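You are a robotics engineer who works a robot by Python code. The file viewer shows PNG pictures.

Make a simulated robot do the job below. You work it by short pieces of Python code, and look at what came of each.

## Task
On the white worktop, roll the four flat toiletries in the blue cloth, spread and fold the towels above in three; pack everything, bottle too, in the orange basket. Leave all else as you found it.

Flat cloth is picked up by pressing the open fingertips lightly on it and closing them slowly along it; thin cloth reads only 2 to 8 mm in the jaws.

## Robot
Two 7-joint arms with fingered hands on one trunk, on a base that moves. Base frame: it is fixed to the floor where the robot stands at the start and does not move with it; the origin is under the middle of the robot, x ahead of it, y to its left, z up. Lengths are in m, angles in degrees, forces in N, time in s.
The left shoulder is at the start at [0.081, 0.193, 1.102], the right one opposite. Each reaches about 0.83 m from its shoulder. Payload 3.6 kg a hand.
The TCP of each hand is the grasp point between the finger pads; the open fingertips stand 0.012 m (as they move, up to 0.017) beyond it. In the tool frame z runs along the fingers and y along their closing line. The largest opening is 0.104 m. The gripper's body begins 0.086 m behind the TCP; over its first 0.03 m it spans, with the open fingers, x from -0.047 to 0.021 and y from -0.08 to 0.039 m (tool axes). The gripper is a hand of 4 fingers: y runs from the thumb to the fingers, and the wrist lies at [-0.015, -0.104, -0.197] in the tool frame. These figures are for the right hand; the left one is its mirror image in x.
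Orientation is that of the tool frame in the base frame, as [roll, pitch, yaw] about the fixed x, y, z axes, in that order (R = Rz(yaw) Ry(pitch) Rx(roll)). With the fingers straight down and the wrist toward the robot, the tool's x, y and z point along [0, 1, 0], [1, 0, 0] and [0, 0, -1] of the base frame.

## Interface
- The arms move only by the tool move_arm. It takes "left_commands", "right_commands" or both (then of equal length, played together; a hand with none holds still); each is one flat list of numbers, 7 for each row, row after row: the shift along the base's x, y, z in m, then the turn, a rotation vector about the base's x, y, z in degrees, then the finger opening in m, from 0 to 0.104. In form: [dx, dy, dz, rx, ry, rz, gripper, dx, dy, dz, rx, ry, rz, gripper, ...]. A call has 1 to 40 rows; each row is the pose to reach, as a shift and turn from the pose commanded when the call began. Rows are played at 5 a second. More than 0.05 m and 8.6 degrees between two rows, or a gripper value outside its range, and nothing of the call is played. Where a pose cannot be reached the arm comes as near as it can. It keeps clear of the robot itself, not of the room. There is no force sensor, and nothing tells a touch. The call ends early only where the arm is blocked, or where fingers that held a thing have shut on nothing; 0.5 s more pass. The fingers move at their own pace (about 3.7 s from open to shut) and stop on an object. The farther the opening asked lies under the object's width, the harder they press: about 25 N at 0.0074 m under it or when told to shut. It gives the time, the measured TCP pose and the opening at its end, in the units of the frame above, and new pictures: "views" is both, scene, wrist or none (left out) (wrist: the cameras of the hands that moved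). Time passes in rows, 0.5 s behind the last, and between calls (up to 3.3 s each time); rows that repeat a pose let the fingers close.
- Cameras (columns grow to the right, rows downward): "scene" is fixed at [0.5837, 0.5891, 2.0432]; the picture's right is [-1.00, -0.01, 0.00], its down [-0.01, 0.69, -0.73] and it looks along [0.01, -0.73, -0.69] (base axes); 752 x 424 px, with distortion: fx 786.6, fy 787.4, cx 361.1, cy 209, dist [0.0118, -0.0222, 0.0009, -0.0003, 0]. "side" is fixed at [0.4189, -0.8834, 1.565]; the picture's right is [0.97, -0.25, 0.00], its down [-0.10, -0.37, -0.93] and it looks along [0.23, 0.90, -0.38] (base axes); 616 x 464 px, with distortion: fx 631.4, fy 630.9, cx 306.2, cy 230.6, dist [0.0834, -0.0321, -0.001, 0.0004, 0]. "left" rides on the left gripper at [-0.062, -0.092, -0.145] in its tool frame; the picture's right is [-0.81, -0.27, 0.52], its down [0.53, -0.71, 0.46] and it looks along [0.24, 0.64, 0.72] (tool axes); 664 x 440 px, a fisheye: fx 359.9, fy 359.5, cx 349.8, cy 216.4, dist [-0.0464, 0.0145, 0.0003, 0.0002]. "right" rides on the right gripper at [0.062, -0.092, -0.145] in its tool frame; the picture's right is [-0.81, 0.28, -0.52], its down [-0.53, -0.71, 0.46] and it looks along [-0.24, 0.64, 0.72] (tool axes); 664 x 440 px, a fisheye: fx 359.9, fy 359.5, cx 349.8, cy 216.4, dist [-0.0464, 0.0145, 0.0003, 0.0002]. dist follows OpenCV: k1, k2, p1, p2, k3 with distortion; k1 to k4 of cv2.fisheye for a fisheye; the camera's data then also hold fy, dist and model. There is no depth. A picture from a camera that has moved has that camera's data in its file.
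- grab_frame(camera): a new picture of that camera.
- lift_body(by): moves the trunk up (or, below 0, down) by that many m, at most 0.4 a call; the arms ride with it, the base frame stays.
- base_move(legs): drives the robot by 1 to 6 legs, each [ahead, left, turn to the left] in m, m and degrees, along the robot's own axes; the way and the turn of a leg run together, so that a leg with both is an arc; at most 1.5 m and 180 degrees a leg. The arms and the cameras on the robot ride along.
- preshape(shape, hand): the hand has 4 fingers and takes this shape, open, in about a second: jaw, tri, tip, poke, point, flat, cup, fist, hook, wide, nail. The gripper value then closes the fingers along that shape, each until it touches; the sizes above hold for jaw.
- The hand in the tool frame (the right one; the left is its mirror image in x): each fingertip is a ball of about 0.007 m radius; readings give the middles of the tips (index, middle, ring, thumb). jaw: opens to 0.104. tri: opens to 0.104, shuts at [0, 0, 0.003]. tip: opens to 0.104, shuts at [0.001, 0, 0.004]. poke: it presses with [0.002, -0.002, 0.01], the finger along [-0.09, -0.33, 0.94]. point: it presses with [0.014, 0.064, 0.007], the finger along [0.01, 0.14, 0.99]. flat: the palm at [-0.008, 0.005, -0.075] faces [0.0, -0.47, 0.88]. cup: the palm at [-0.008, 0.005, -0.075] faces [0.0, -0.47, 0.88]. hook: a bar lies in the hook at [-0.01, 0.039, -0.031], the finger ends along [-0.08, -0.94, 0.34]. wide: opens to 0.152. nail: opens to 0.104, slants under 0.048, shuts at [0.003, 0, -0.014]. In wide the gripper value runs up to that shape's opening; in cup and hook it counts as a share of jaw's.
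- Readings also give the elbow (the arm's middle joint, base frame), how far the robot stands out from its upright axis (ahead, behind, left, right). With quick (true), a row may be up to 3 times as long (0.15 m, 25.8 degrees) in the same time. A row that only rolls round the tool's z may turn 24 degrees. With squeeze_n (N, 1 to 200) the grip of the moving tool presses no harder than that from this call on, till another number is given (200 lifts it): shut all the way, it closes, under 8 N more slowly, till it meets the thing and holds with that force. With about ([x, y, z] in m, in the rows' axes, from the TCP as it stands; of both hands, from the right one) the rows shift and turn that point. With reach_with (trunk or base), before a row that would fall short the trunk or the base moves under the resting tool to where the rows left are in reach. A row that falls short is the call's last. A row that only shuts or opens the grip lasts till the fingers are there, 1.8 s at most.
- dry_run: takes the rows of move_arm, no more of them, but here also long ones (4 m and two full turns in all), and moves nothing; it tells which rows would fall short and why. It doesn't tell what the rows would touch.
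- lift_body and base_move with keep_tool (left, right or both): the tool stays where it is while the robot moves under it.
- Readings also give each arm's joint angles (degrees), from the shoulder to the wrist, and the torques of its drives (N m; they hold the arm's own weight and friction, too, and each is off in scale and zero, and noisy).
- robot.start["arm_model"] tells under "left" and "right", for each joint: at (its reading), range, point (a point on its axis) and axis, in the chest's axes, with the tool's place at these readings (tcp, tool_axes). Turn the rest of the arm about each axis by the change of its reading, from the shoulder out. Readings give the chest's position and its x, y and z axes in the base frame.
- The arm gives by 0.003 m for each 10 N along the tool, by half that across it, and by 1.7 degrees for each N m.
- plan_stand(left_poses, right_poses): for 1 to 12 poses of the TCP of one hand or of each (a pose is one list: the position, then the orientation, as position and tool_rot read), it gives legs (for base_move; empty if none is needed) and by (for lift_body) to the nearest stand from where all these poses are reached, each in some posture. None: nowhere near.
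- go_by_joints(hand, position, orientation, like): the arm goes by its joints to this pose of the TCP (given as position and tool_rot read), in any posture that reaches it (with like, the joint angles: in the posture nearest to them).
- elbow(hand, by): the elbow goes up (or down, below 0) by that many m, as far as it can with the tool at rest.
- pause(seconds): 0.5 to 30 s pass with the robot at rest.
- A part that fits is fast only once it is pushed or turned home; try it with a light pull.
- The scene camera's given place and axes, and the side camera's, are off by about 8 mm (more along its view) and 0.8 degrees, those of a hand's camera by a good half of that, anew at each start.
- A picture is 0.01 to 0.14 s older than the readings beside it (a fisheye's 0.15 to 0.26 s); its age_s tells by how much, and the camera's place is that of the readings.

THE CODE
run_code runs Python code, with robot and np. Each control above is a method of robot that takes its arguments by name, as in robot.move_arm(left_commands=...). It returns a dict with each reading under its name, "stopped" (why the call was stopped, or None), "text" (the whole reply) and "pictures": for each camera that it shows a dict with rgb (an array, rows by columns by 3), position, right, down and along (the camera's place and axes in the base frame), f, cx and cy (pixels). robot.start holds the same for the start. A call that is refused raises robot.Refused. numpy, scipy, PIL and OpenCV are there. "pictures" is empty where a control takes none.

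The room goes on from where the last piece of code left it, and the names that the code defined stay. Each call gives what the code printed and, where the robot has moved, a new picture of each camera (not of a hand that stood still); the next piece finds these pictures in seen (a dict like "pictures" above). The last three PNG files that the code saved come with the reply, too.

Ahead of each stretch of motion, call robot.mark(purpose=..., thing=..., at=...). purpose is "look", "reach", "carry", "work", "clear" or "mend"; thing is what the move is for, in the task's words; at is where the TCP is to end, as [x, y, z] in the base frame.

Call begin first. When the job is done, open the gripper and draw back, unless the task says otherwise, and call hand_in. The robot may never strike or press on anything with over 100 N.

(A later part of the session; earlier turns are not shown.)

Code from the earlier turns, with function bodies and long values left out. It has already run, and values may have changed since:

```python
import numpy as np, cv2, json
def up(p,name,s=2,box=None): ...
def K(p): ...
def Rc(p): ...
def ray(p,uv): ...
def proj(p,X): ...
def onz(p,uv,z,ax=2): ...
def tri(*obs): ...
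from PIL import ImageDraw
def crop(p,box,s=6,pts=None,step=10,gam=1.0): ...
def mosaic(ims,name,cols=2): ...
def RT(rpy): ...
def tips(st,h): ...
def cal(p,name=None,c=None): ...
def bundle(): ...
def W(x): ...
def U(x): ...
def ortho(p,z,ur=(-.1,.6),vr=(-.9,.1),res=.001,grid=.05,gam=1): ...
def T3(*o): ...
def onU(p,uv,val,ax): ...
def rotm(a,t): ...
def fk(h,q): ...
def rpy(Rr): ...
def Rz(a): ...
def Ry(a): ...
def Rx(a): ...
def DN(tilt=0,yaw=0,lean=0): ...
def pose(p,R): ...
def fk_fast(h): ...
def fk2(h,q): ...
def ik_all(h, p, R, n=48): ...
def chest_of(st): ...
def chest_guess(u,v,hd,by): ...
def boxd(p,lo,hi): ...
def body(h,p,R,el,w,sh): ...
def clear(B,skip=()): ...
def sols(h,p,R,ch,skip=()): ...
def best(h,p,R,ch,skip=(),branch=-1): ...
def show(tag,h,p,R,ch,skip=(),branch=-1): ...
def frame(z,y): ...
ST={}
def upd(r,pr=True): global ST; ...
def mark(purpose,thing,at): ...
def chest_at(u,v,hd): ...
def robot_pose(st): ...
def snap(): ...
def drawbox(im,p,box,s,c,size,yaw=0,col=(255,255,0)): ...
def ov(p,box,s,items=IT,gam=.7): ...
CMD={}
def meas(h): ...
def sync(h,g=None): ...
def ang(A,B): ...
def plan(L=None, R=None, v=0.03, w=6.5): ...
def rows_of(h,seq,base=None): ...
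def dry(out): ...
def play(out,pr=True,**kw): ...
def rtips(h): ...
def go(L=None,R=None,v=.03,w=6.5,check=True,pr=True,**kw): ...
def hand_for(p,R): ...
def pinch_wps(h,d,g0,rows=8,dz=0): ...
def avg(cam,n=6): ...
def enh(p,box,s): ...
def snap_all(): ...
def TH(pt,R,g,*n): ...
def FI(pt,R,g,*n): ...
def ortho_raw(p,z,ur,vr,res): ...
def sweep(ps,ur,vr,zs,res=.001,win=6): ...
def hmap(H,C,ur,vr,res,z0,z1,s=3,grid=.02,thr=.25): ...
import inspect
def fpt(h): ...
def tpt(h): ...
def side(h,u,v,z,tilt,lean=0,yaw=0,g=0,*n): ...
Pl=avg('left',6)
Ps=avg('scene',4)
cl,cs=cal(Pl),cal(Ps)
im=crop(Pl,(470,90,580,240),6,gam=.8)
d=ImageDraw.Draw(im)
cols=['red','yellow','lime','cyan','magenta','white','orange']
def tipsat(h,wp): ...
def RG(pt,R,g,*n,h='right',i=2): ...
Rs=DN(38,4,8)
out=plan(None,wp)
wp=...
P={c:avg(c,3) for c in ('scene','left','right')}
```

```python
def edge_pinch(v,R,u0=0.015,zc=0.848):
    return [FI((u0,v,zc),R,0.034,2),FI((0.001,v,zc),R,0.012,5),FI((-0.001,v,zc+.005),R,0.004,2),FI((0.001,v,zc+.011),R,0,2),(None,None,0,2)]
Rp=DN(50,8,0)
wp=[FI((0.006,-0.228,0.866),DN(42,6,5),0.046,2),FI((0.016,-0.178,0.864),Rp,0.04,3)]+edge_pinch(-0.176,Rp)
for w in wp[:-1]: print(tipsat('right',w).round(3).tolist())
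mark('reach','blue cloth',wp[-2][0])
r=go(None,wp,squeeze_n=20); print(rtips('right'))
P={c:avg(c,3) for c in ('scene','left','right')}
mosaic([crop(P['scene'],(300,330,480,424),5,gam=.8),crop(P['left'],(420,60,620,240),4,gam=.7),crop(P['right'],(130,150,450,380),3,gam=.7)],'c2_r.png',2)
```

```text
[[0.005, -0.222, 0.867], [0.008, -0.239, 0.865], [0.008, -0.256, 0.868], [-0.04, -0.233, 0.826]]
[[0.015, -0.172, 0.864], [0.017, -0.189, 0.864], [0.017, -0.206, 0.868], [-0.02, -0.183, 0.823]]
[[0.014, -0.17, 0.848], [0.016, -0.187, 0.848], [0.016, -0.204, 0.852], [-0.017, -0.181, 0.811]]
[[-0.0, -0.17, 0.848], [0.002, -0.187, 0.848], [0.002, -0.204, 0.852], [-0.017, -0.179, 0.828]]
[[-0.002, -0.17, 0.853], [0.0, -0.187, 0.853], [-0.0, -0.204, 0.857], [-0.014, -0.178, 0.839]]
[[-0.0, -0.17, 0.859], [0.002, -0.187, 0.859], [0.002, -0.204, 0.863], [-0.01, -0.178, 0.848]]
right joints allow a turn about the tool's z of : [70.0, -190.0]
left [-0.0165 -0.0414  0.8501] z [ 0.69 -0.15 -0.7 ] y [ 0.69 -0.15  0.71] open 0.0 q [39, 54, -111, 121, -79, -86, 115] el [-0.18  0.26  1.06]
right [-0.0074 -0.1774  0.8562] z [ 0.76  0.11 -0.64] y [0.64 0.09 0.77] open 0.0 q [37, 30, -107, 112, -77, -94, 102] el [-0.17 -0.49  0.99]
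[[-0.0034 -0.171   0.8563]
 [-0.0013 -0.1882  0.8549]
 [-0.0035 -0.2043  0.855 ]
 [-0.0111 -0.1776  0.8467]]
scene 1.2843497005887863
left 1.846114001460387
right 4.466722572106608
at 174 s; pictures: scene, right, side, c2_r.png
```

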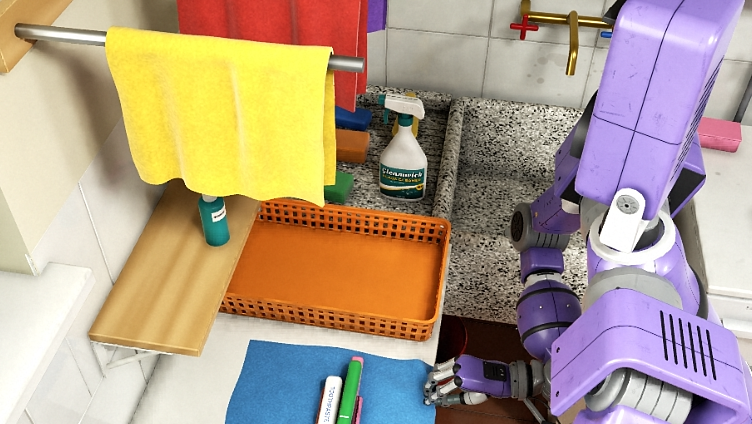

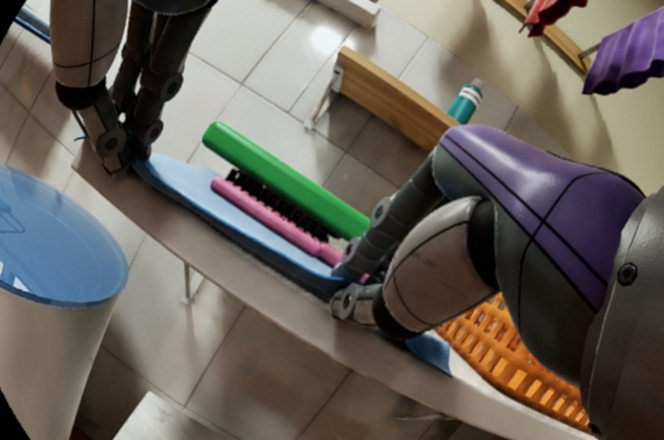

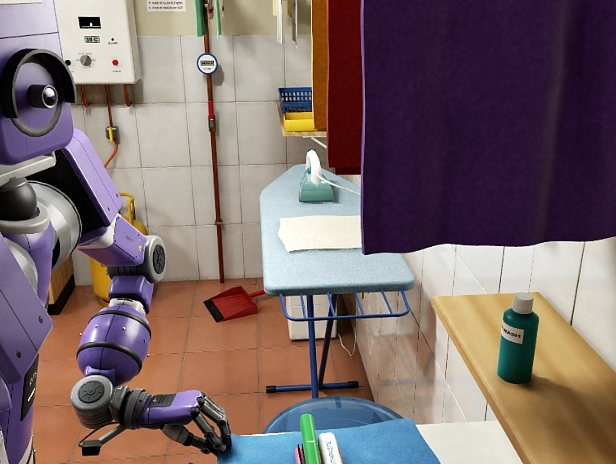

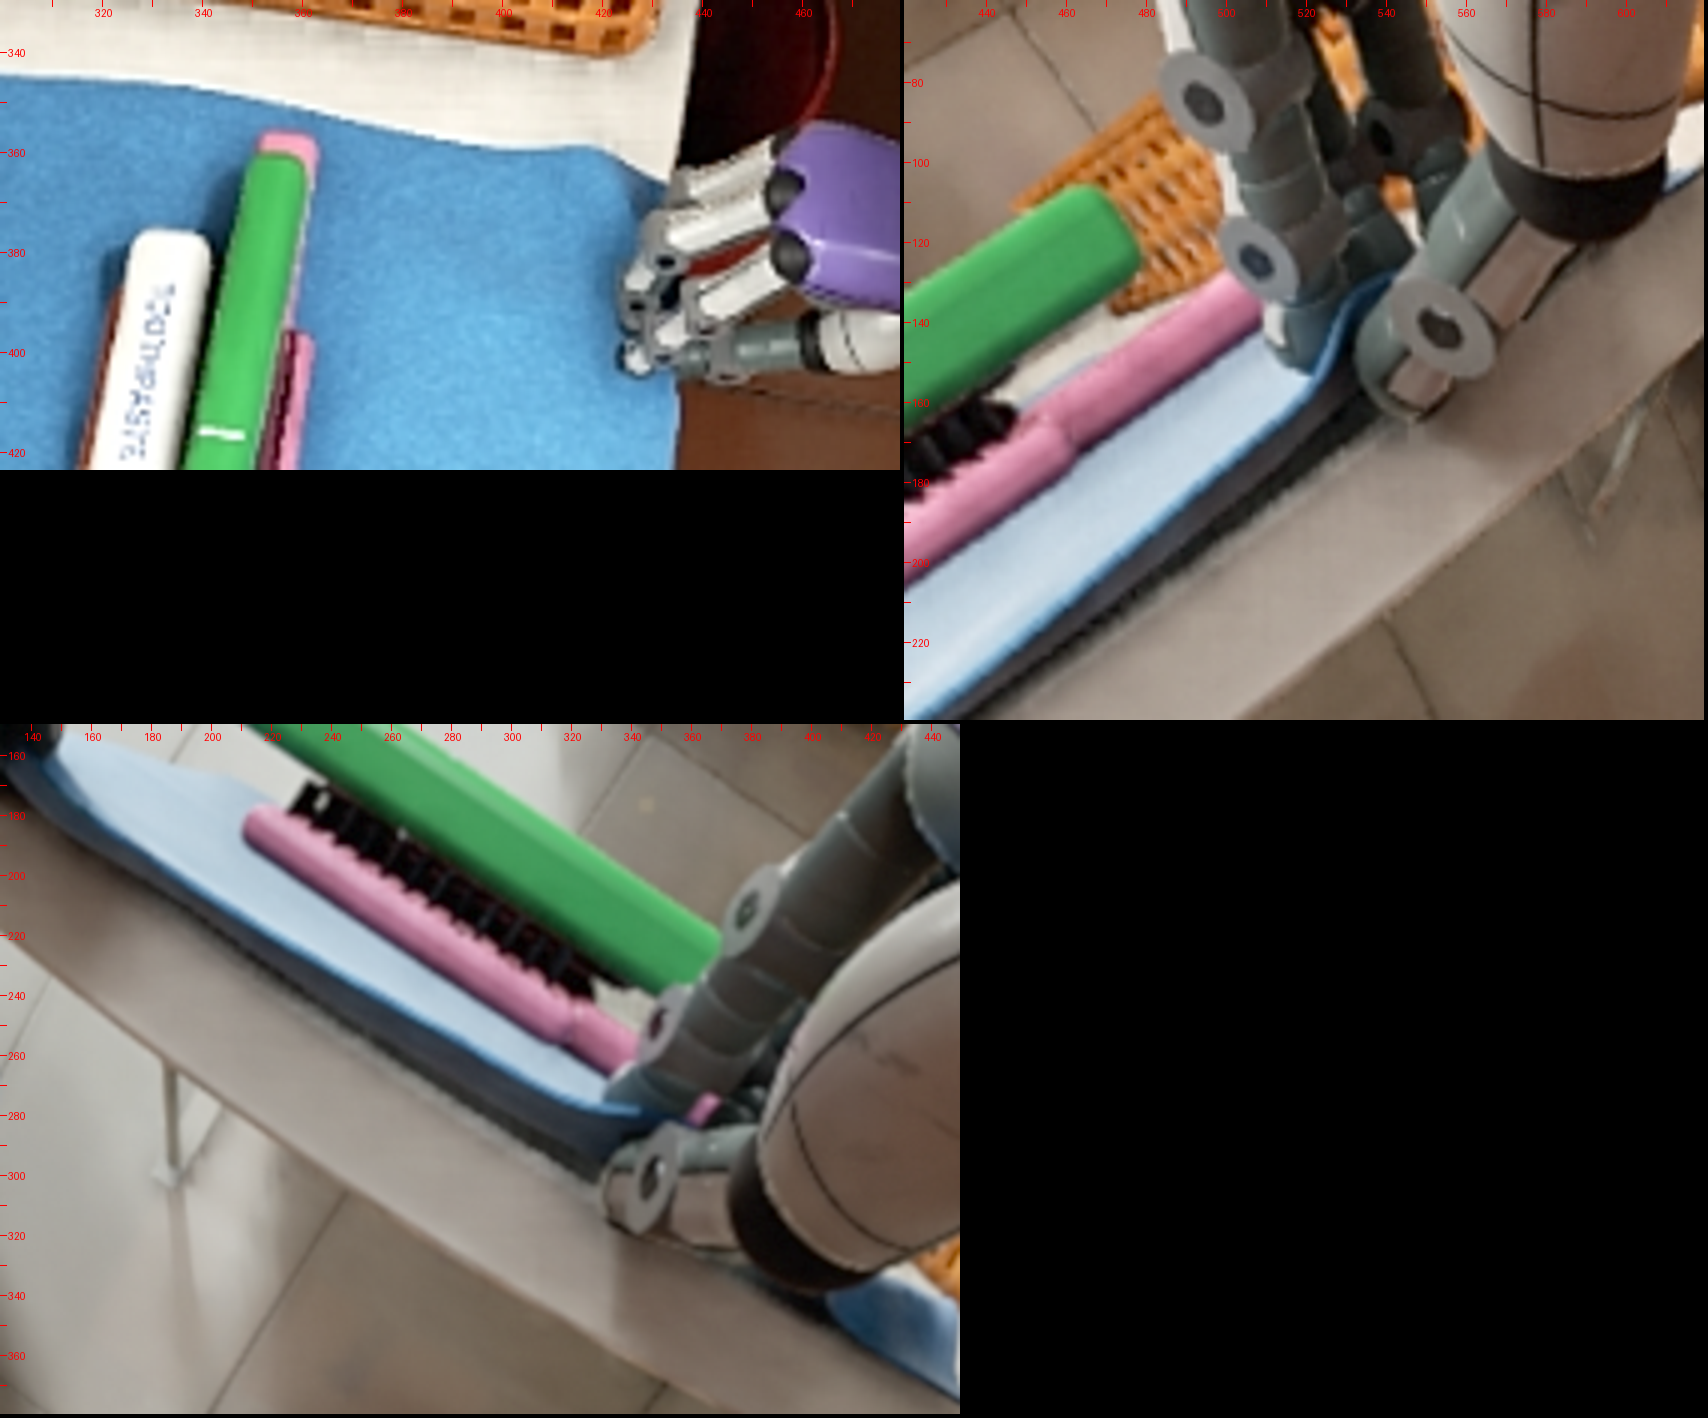

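```python
IT={'sun':((0.160,-0.117,0.853),(0.03,0.105,0.022),3),'tube':((0.158,-0.12,0.8745),(0.027,0.118,0.021),3),'brush':((0.126,-0.108,0.849),(0.037,0.104,0.014),2),'green':((0.129,-0.115,0.881),(0.023,0.187,0.022),2)}
P['side']=avg('side',3)
mosaic([ov(P['scene'],(290,340,400,424),8,IT),ov(P['side'],(270,400,370,464),8,IT)],'c2_s.png',2)
path=[(-0.003,0.874,42,3,12,2),(0.022,0.915,28,7,8,3),(0.07,0.948,10,12,3,3),(0.125,0.95,-10,13,0,3),(0.16,0.928,-20,13,0,3),(0.178,0.902,-25,13,0,3)]
L=[side('left',u-.003,-0.040,z,t,l,y,0,n) for u,z,t,l,y,n in path]
R=[side('right',u+.002,-0.179,z,t,l,y,0,n) for u,z,t,l,y,n in path]
out=plan(L,R); print(len(out['left'])); print(dry(out))
print(tipsat('left',L[-1]).round(3),tipsat('right',R[-1]).round(3))
```

```text
side 1.2504233374384237
17
left hand would fall short: row 6, 7, 8, 9, 10, 11, 12 (row 6: joint 4 at its end (1 is at the shoulder); short by 0.021 m and 7.0 degrees; another posture of the arm reaches the last pose; with reach_with the robot looks for a place from which the rows are in reach)
left fingertips at the last pose, as now bent (base frame): [[0.682, -0.069, 0.897], [0.682, -0.055, 0.895], [0.682, -0.039, 0.896], [0.672, -0.063, 0.901]]
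right fingertips at the last pose, as now bent (base frame): [[0.664, -0.198, 0.898], [0.659, -0.213, 0.895], [0.653, -0.229, 0.896], [0.651, -0.201, 0.903]]
[[ 0.18  -0.047  0.897]
 [ 0.178 -0.03   0.893]
 [ 0.18  -0.013  0.893]
 [ 0.167 -0.041  0.903]] [[ 0.185 -0.172  0.897]
 [ 0.183 -0.189  0.893]
 [ 0.185 -0.206  0.893]
 [ 0.172 -0.178  0.903]]
at 174 s; pictures: scene, side, c2_s.png
```

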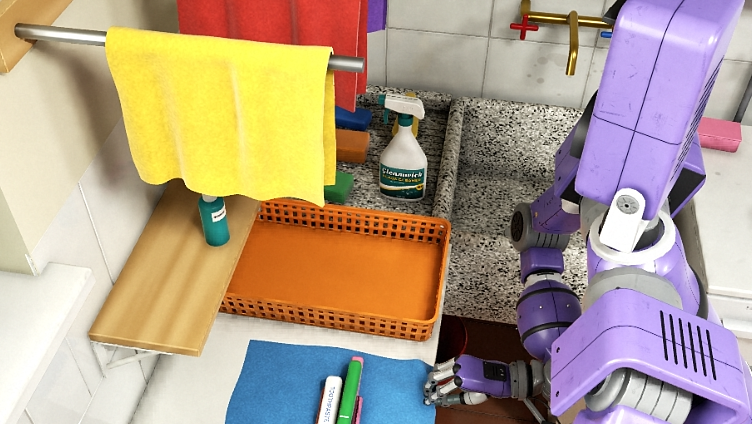

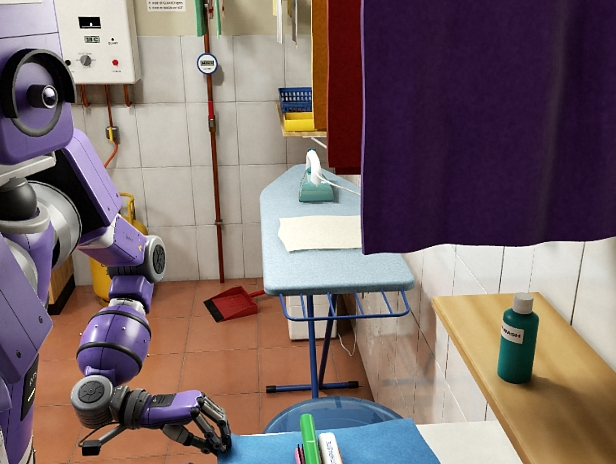

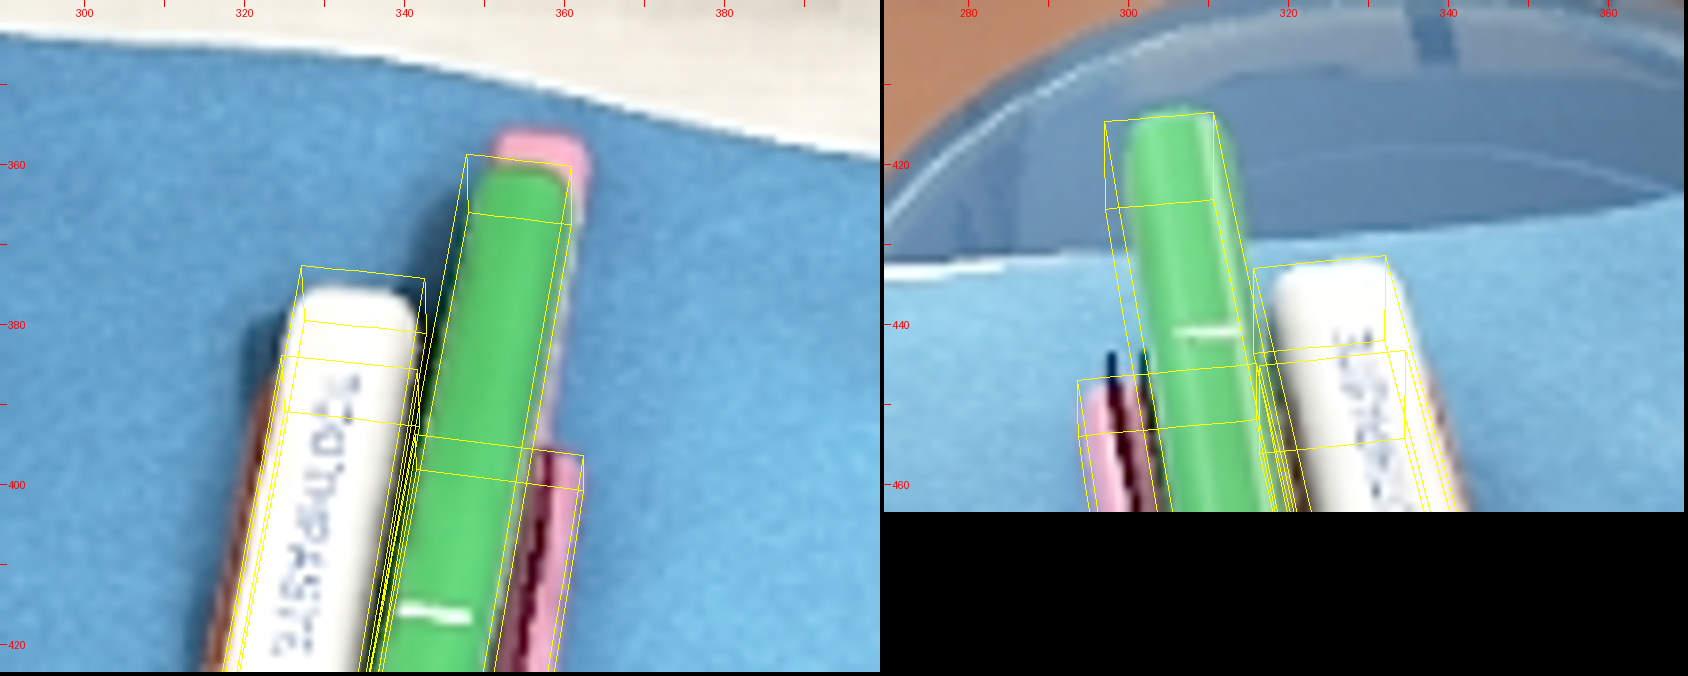

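```python
for path in ([(-0.003,0.874,48,2,12,2),(0.022,0.912,48,3,12,3),(0.07,0.944,45,5,12,3),(0.115,0.948,28,9,8,3),(0.145,0.938,0,13,2,3),(0.165,0.922,-17,13,0,3),(0.178,0.902,-25,13,0,3)],
             [(-0.003,0.874,50,2,12,2),(0.022,0.912,55,3,12,3),(0.07,0.94,52,5,12,3),(0.125,0.942,35,9,8,3),(0.15,0.933,0,13,2,3),(0.167,0.92,-17,13,0,3),(0.178,0.902,-25,13,0,3)]):
    L=[side('left',u-.002,-0.040,z,t,l,y,0,n) for u,z,t,l,y,n in path]
    R=[side('right',u+.002,-0.179,z,t,l,y,0,n) for u,z,t,l,y,n in path]
    out=plan(L,R); t=dry(out); print(len(out['left']),t[:400])
    if 'every row' in t: break
```

```text
22 every row is in reach
left fingertips at the last pose, as now bent (base frame): [[0.683, -0.069, 0.897], [0.683, -0.056, 0.895], [0.683, -0.039, 0.896], [0.673, -0.064, 0.901]]
right fingertips at the last pose, as now bent (base frame): [[0.664, -0.198, 0.898], [0.659, -0.213, 0.895], [0.653, -0.229, 0.896], [0.651, -0.201, 0.903]]
at 174 s; pictures: scene, side
```

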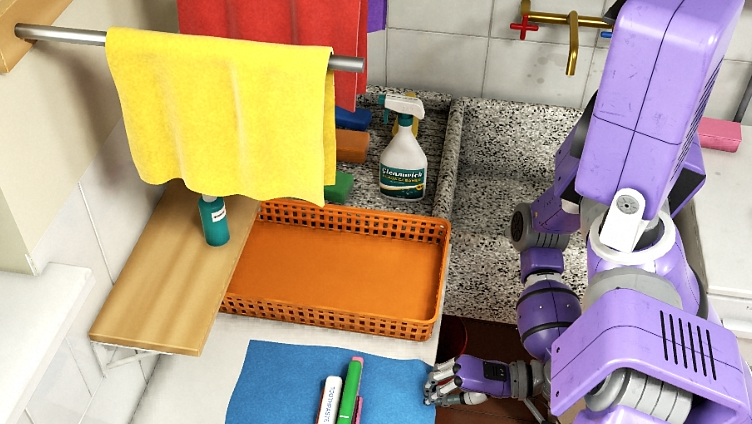

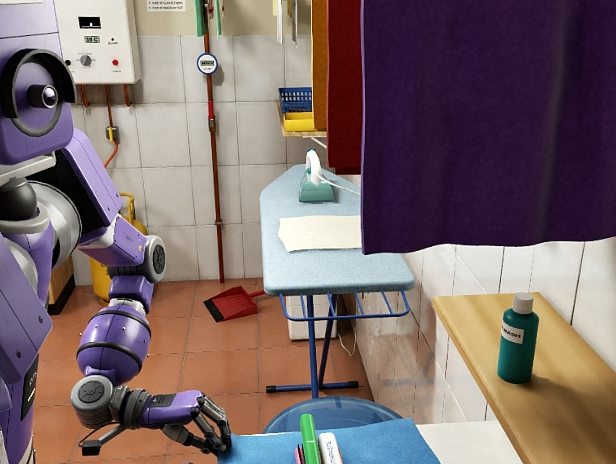

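```python
mark('work','blue cloth',(0.165,-0.04,0.922))
r=go(L[:-1],R[:-1])
```

```text
left joints allow a turn about the tool's z of : [190.0, -140.0]
right joints allow a turn about the tool's z of : [130.0, -150.0]
left [ 0.1637 -0.0406  0.9218] z [-0.28 -0.23 -0.93] y [ 0.96  0.   -0.29] open 0.0 q [94, 52, -96, 112, 60, -59, 74] el [-0.03  0.25  1.2 ]
right [ 0.1674 -0.1782  0.9231] z [-0.28  0.23 -0.93] y [ 0.96  0.   -0.29] open 0.0 q [76, 31, -74, 106, 48, -78, 76] el [-0.   -0.5   1.12]
at 179 s; pictures: scene, right, left, side
```

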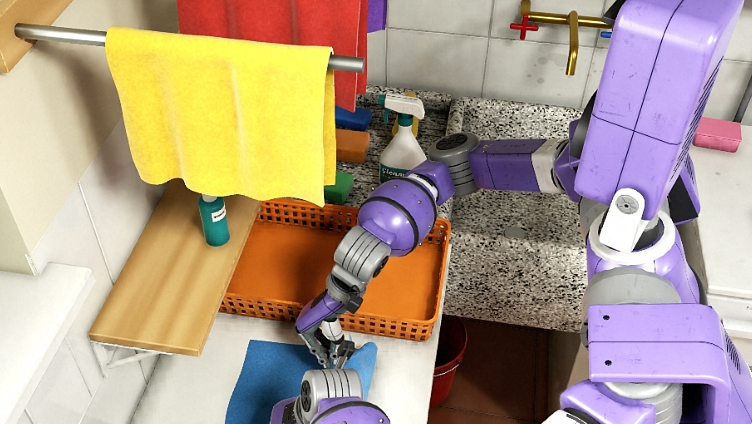

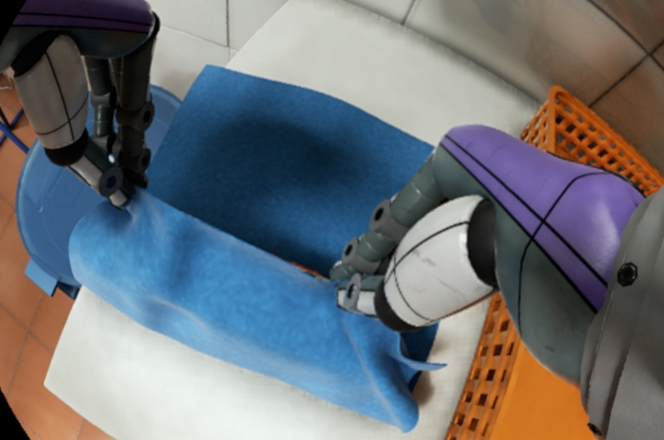

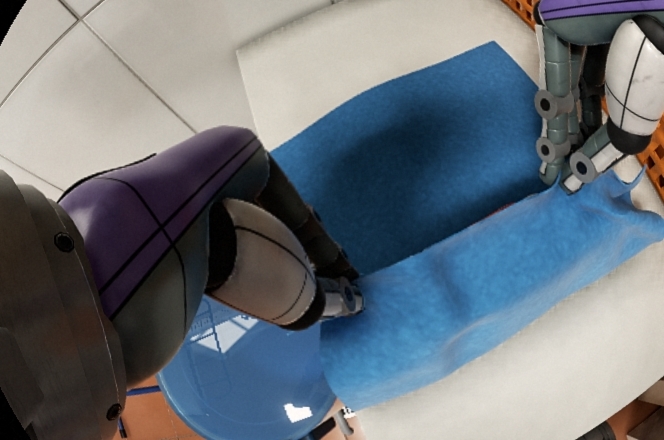

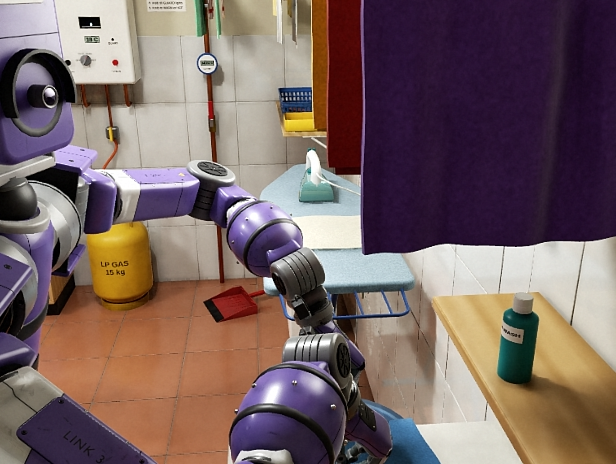

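```python
mark('work','blue cloth',(0.18,-0.04,0.90))
r=go([side('left',0.175,-0.040,0.908,-23,13,0,0,2),side('left',0.181,-0.040,0.898,-26,13,0,0,2)],[side('right',0.179,-0.180,0.908,-23,13,0,0,2),side('right',0.185,-0.180,0.898,-26,13,0,0,2)])
P={c:avg(c,3) for c in ('scene','left','right')}
mosaic([ortho(cal(P[c]),0.87,(0.04,.36),(-.3,.04),.0005,gam=.7) for c in ('left','right')],'c2_t.png',2)
```

```text
left joints allow a turn about the tool's z of : [110.0, -120.0]
right joints allow a turn about the tool's z of : [90.0, -110.0]
left [ 0.1813 -0.0413  0.8982] z [-0.43 -0.23 -0.87] y [ 0.9  -0.   -0.44] open 0.0 q [93, 46, -96, 97, 73, -59, 63] el [-0.01  0.23  1.19]
right [ 0.1857 -0.1792  0.899 ] z [-0.42  0.23 -0.88] y [ 0.9   0.   -0.44] open 0.0 q [78, 26, -74, 91, 58, -77, 67] el [ 0.01 -0.48  1.12]
scene 1.278805784156296
left 1.3002270445418036
right 7.869321604600219
at 180 s; pictures: scene, right, left, side, c2_t.png
```

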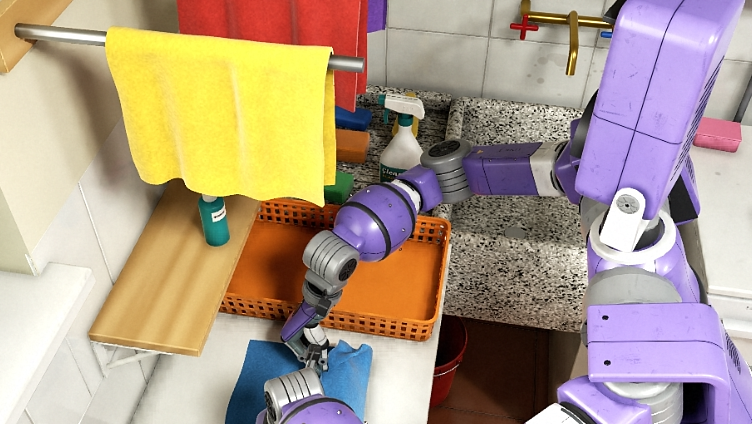

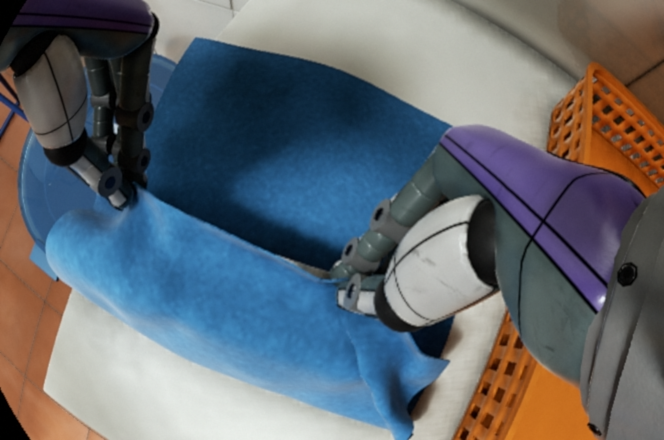

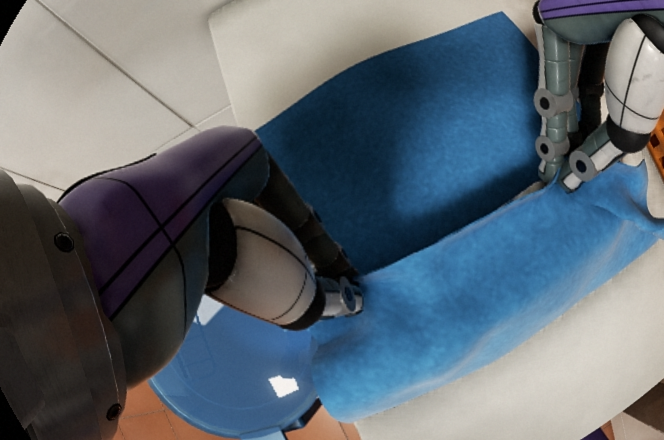

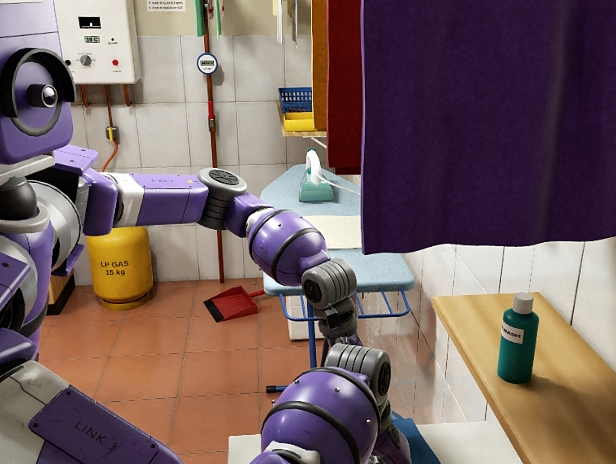

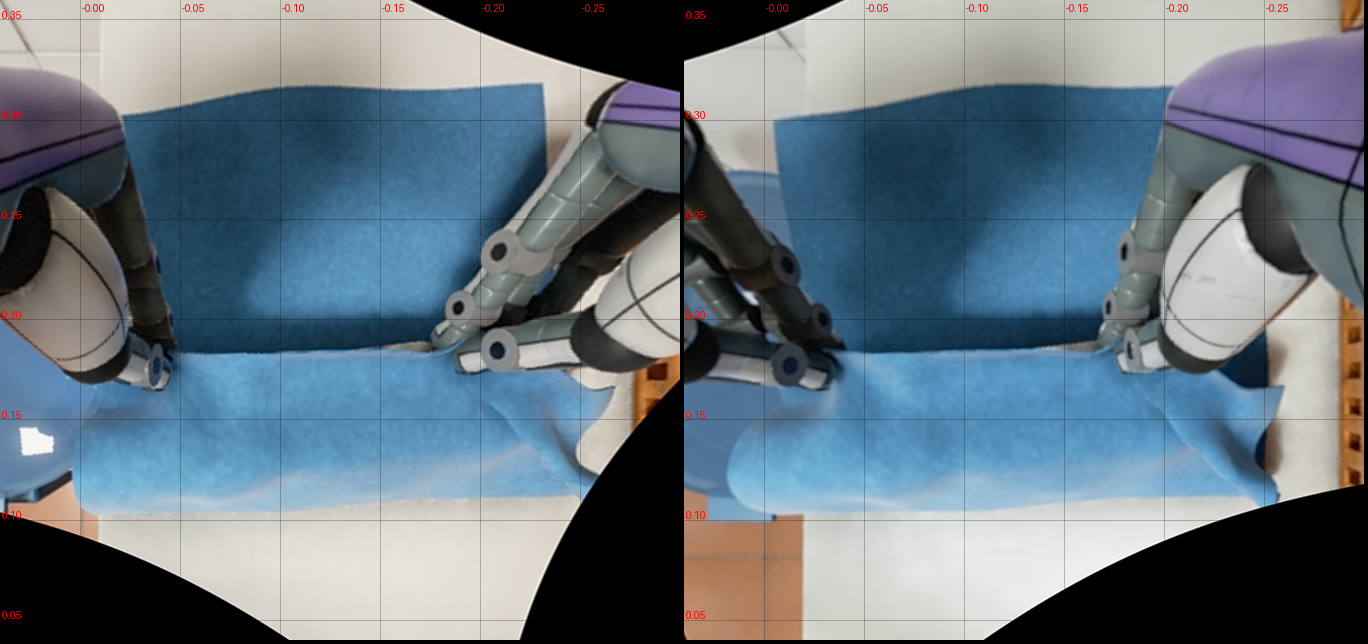

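```python
tl,tr=tpt('left'),tpt('right'); RL,RR=CMD['left'][1],CMD['right'][1]
mark('reach','blue cloth',(0.296,-0.035,0.885))
L=[TH(tl+[.001,0,.001],RL,0.03,6),TH(tl+[.012,0,.022],DN(-20,0,-11),0.04,3),side('left',0.26,-0.036,0.915,-6,6,2,0.045,3),side('left',0.296,-0.035,0.882,1.5,2,5,0.045,3)]
R=[TH(tr+[.001,0,.001],RR,0.03,6),TH(tr+[.012,0,.022],DN(-20,0,11),0.04,3),side('right',0.267,-0.198,0.915,-6,6,2,0.045,3),side('right',0.305,-0.207,0.882,1.5,2,5,0.045,3)]
r=go(L,R)
P={c:avg(c,3) for c in ('scene','left','right')}
mosaic([ortho(cal(P[c]),0.842,(0.14,.4),(-.3,.04),.0005,gam=.7) for c in ('left','right')],'c2_u.png',2)
```

```text
left joints allow a turn about the tool's z of : [30.0, -110.0]
right joints allow a turn about the tool's z of : [80.0, -80.0]
left [ 0.2971 -0.0357  0.882 ] z [ 0.02 -0.04 -1.  ] y [ 1.   -0.09  0.03] open 0.0441 q [91, 38, -98, 88, 40, -48, 68] el [0.01 0.2  1.18]
right [ 0.3053 -0.2073  0.8821] z [ 0.02  0.03 -1.  ] y [1.   0.08 0.02] open 0.0441 q [80, 23, -80, 80, 32, -60, 62] el [ 0.02 -0.46  1.12]
scene 1.2786709236585039
left 4.111939804673239
right 5.408707557502738
at 184 s; pictures: scene, right, left, side, c2_u.png
```

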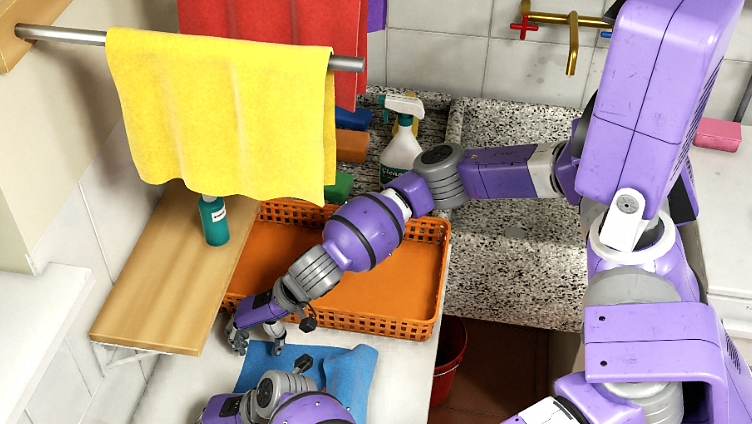

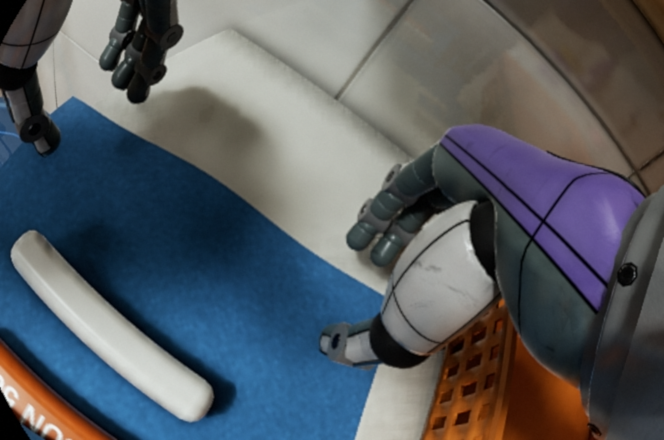

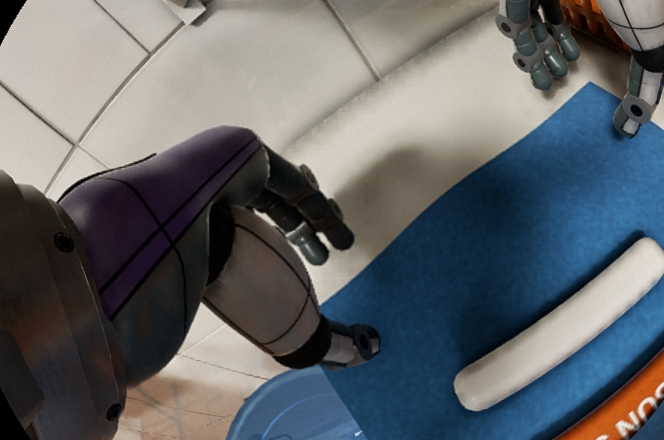

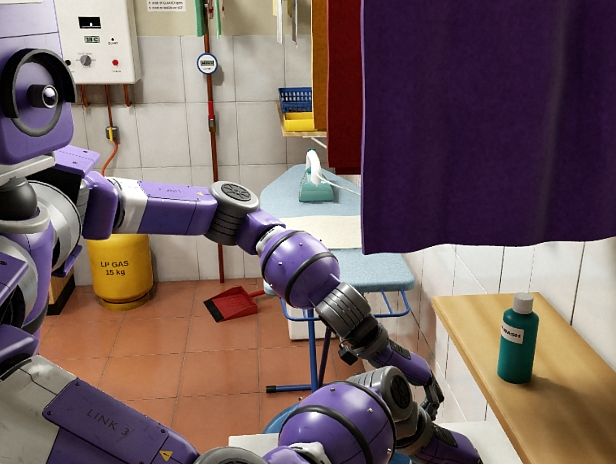

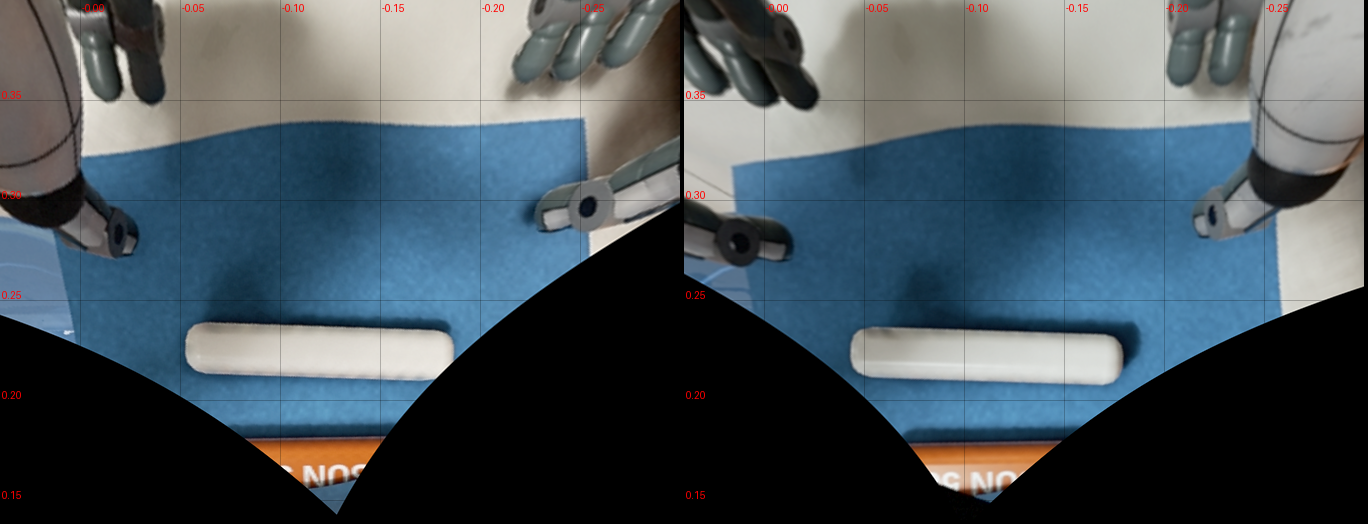

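```python
mark('mend','toothpaste',(0.22,-0.19,0.93))
L=[side('left',0.27,-0.03,0.915,-8,4,3,0.045,3),side('left',0.215,-0.02,0.935,-22,8,0,0.04,3)]
R=[side('right',0.28,-0.2,0.915,-5,3,3,0.045,3),side('right',0.225,-0.19,0.925,-12,5,0,0.04,3)]
r=go(L,R)
P={c:avg(c,3) for c in ('scene','side','left','right')}
mosaic([ortho(cal(P[c]),0.87,(0.06,.3),(-.3,.04),.0005,gam=.7) for c in ('left','right')],'c2_v.png',2)
```

```text
left joints allow a turn about the tool's z of : [100.0, -110.0]
right joints allow a turn about the tool's z of : [100.0, -110.0]
left [ 0.2159 -0.0205  0.9351] z [-0.37 -0.14 -0.92] y [ 0.93 -0.   -0.37] open 0.0397 q [99, 45, -96, 95, 74, -63, 59] el [-0.01  0.22  1.22]
right [ 0.2256 -0.1906  0.9251] z [-0.21  0.09 -0.97] y [ 0.98 -0.   -0.21] open 0.0403 q [81, 26, -76, 94, 45, -79, 68] el [ 0.02 -0.47  1.13]
scene 1.277340090994246
side 1.2504933105687417
left 1.8582009857612267
right 6.23130362358525
at 186 s; pictures: scene, right, left, side, c2_v.png
```

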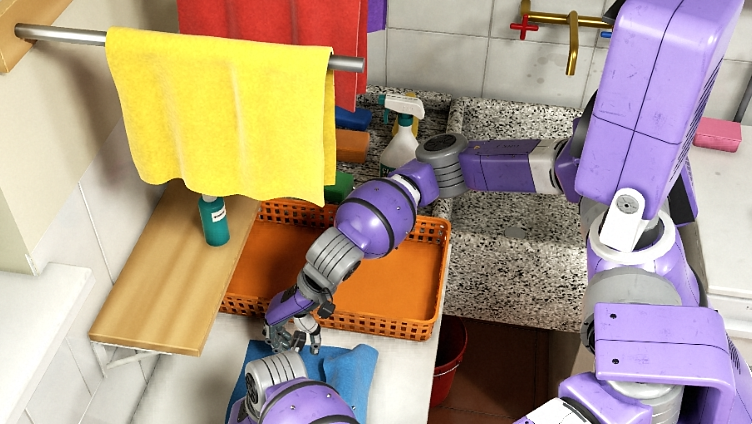

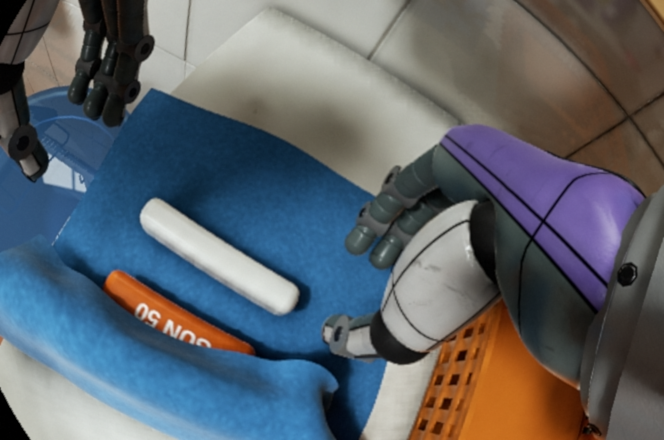

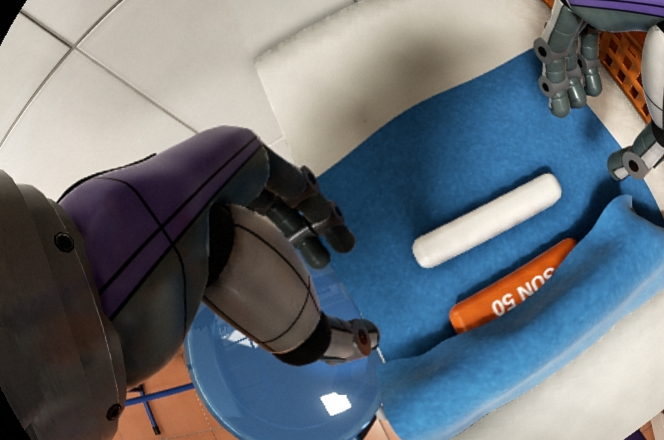

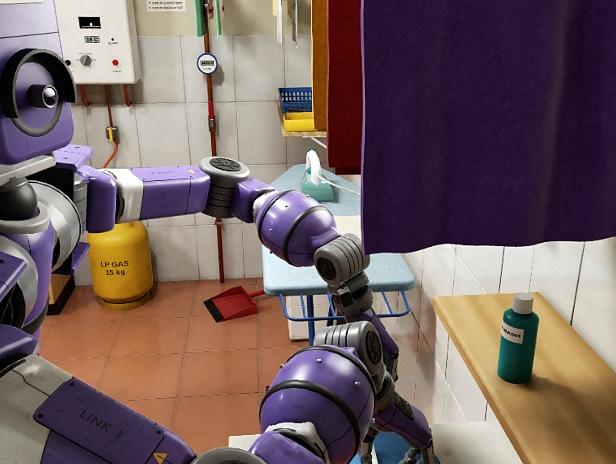

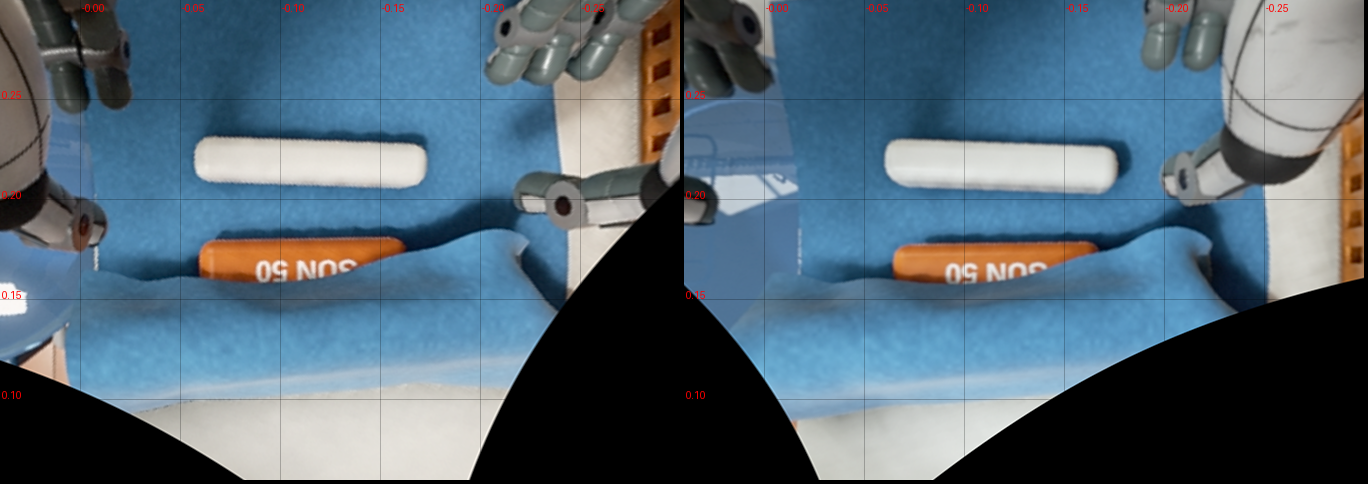

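```python
mosaic([crop(P['left'],(350,290,510,440),5,gam=.6),crop(P['right'],(0,200,160,350),5,gam=.6),crop(P['left'],(524,160,664,300),5.7,gam=.6),crop(P['right'],(220,300,380,440),5,gam=.6)],'c2_w.png',2)
mosaic([crop(P['scene'],(290,325,400,424),8,gam=.7),crop(P['side'],(270,400,420,464),6,gam=.7)],'c2_x.png',2)
```

```text
at 186 s; pictures: c2_w.png, c2_x.png
```

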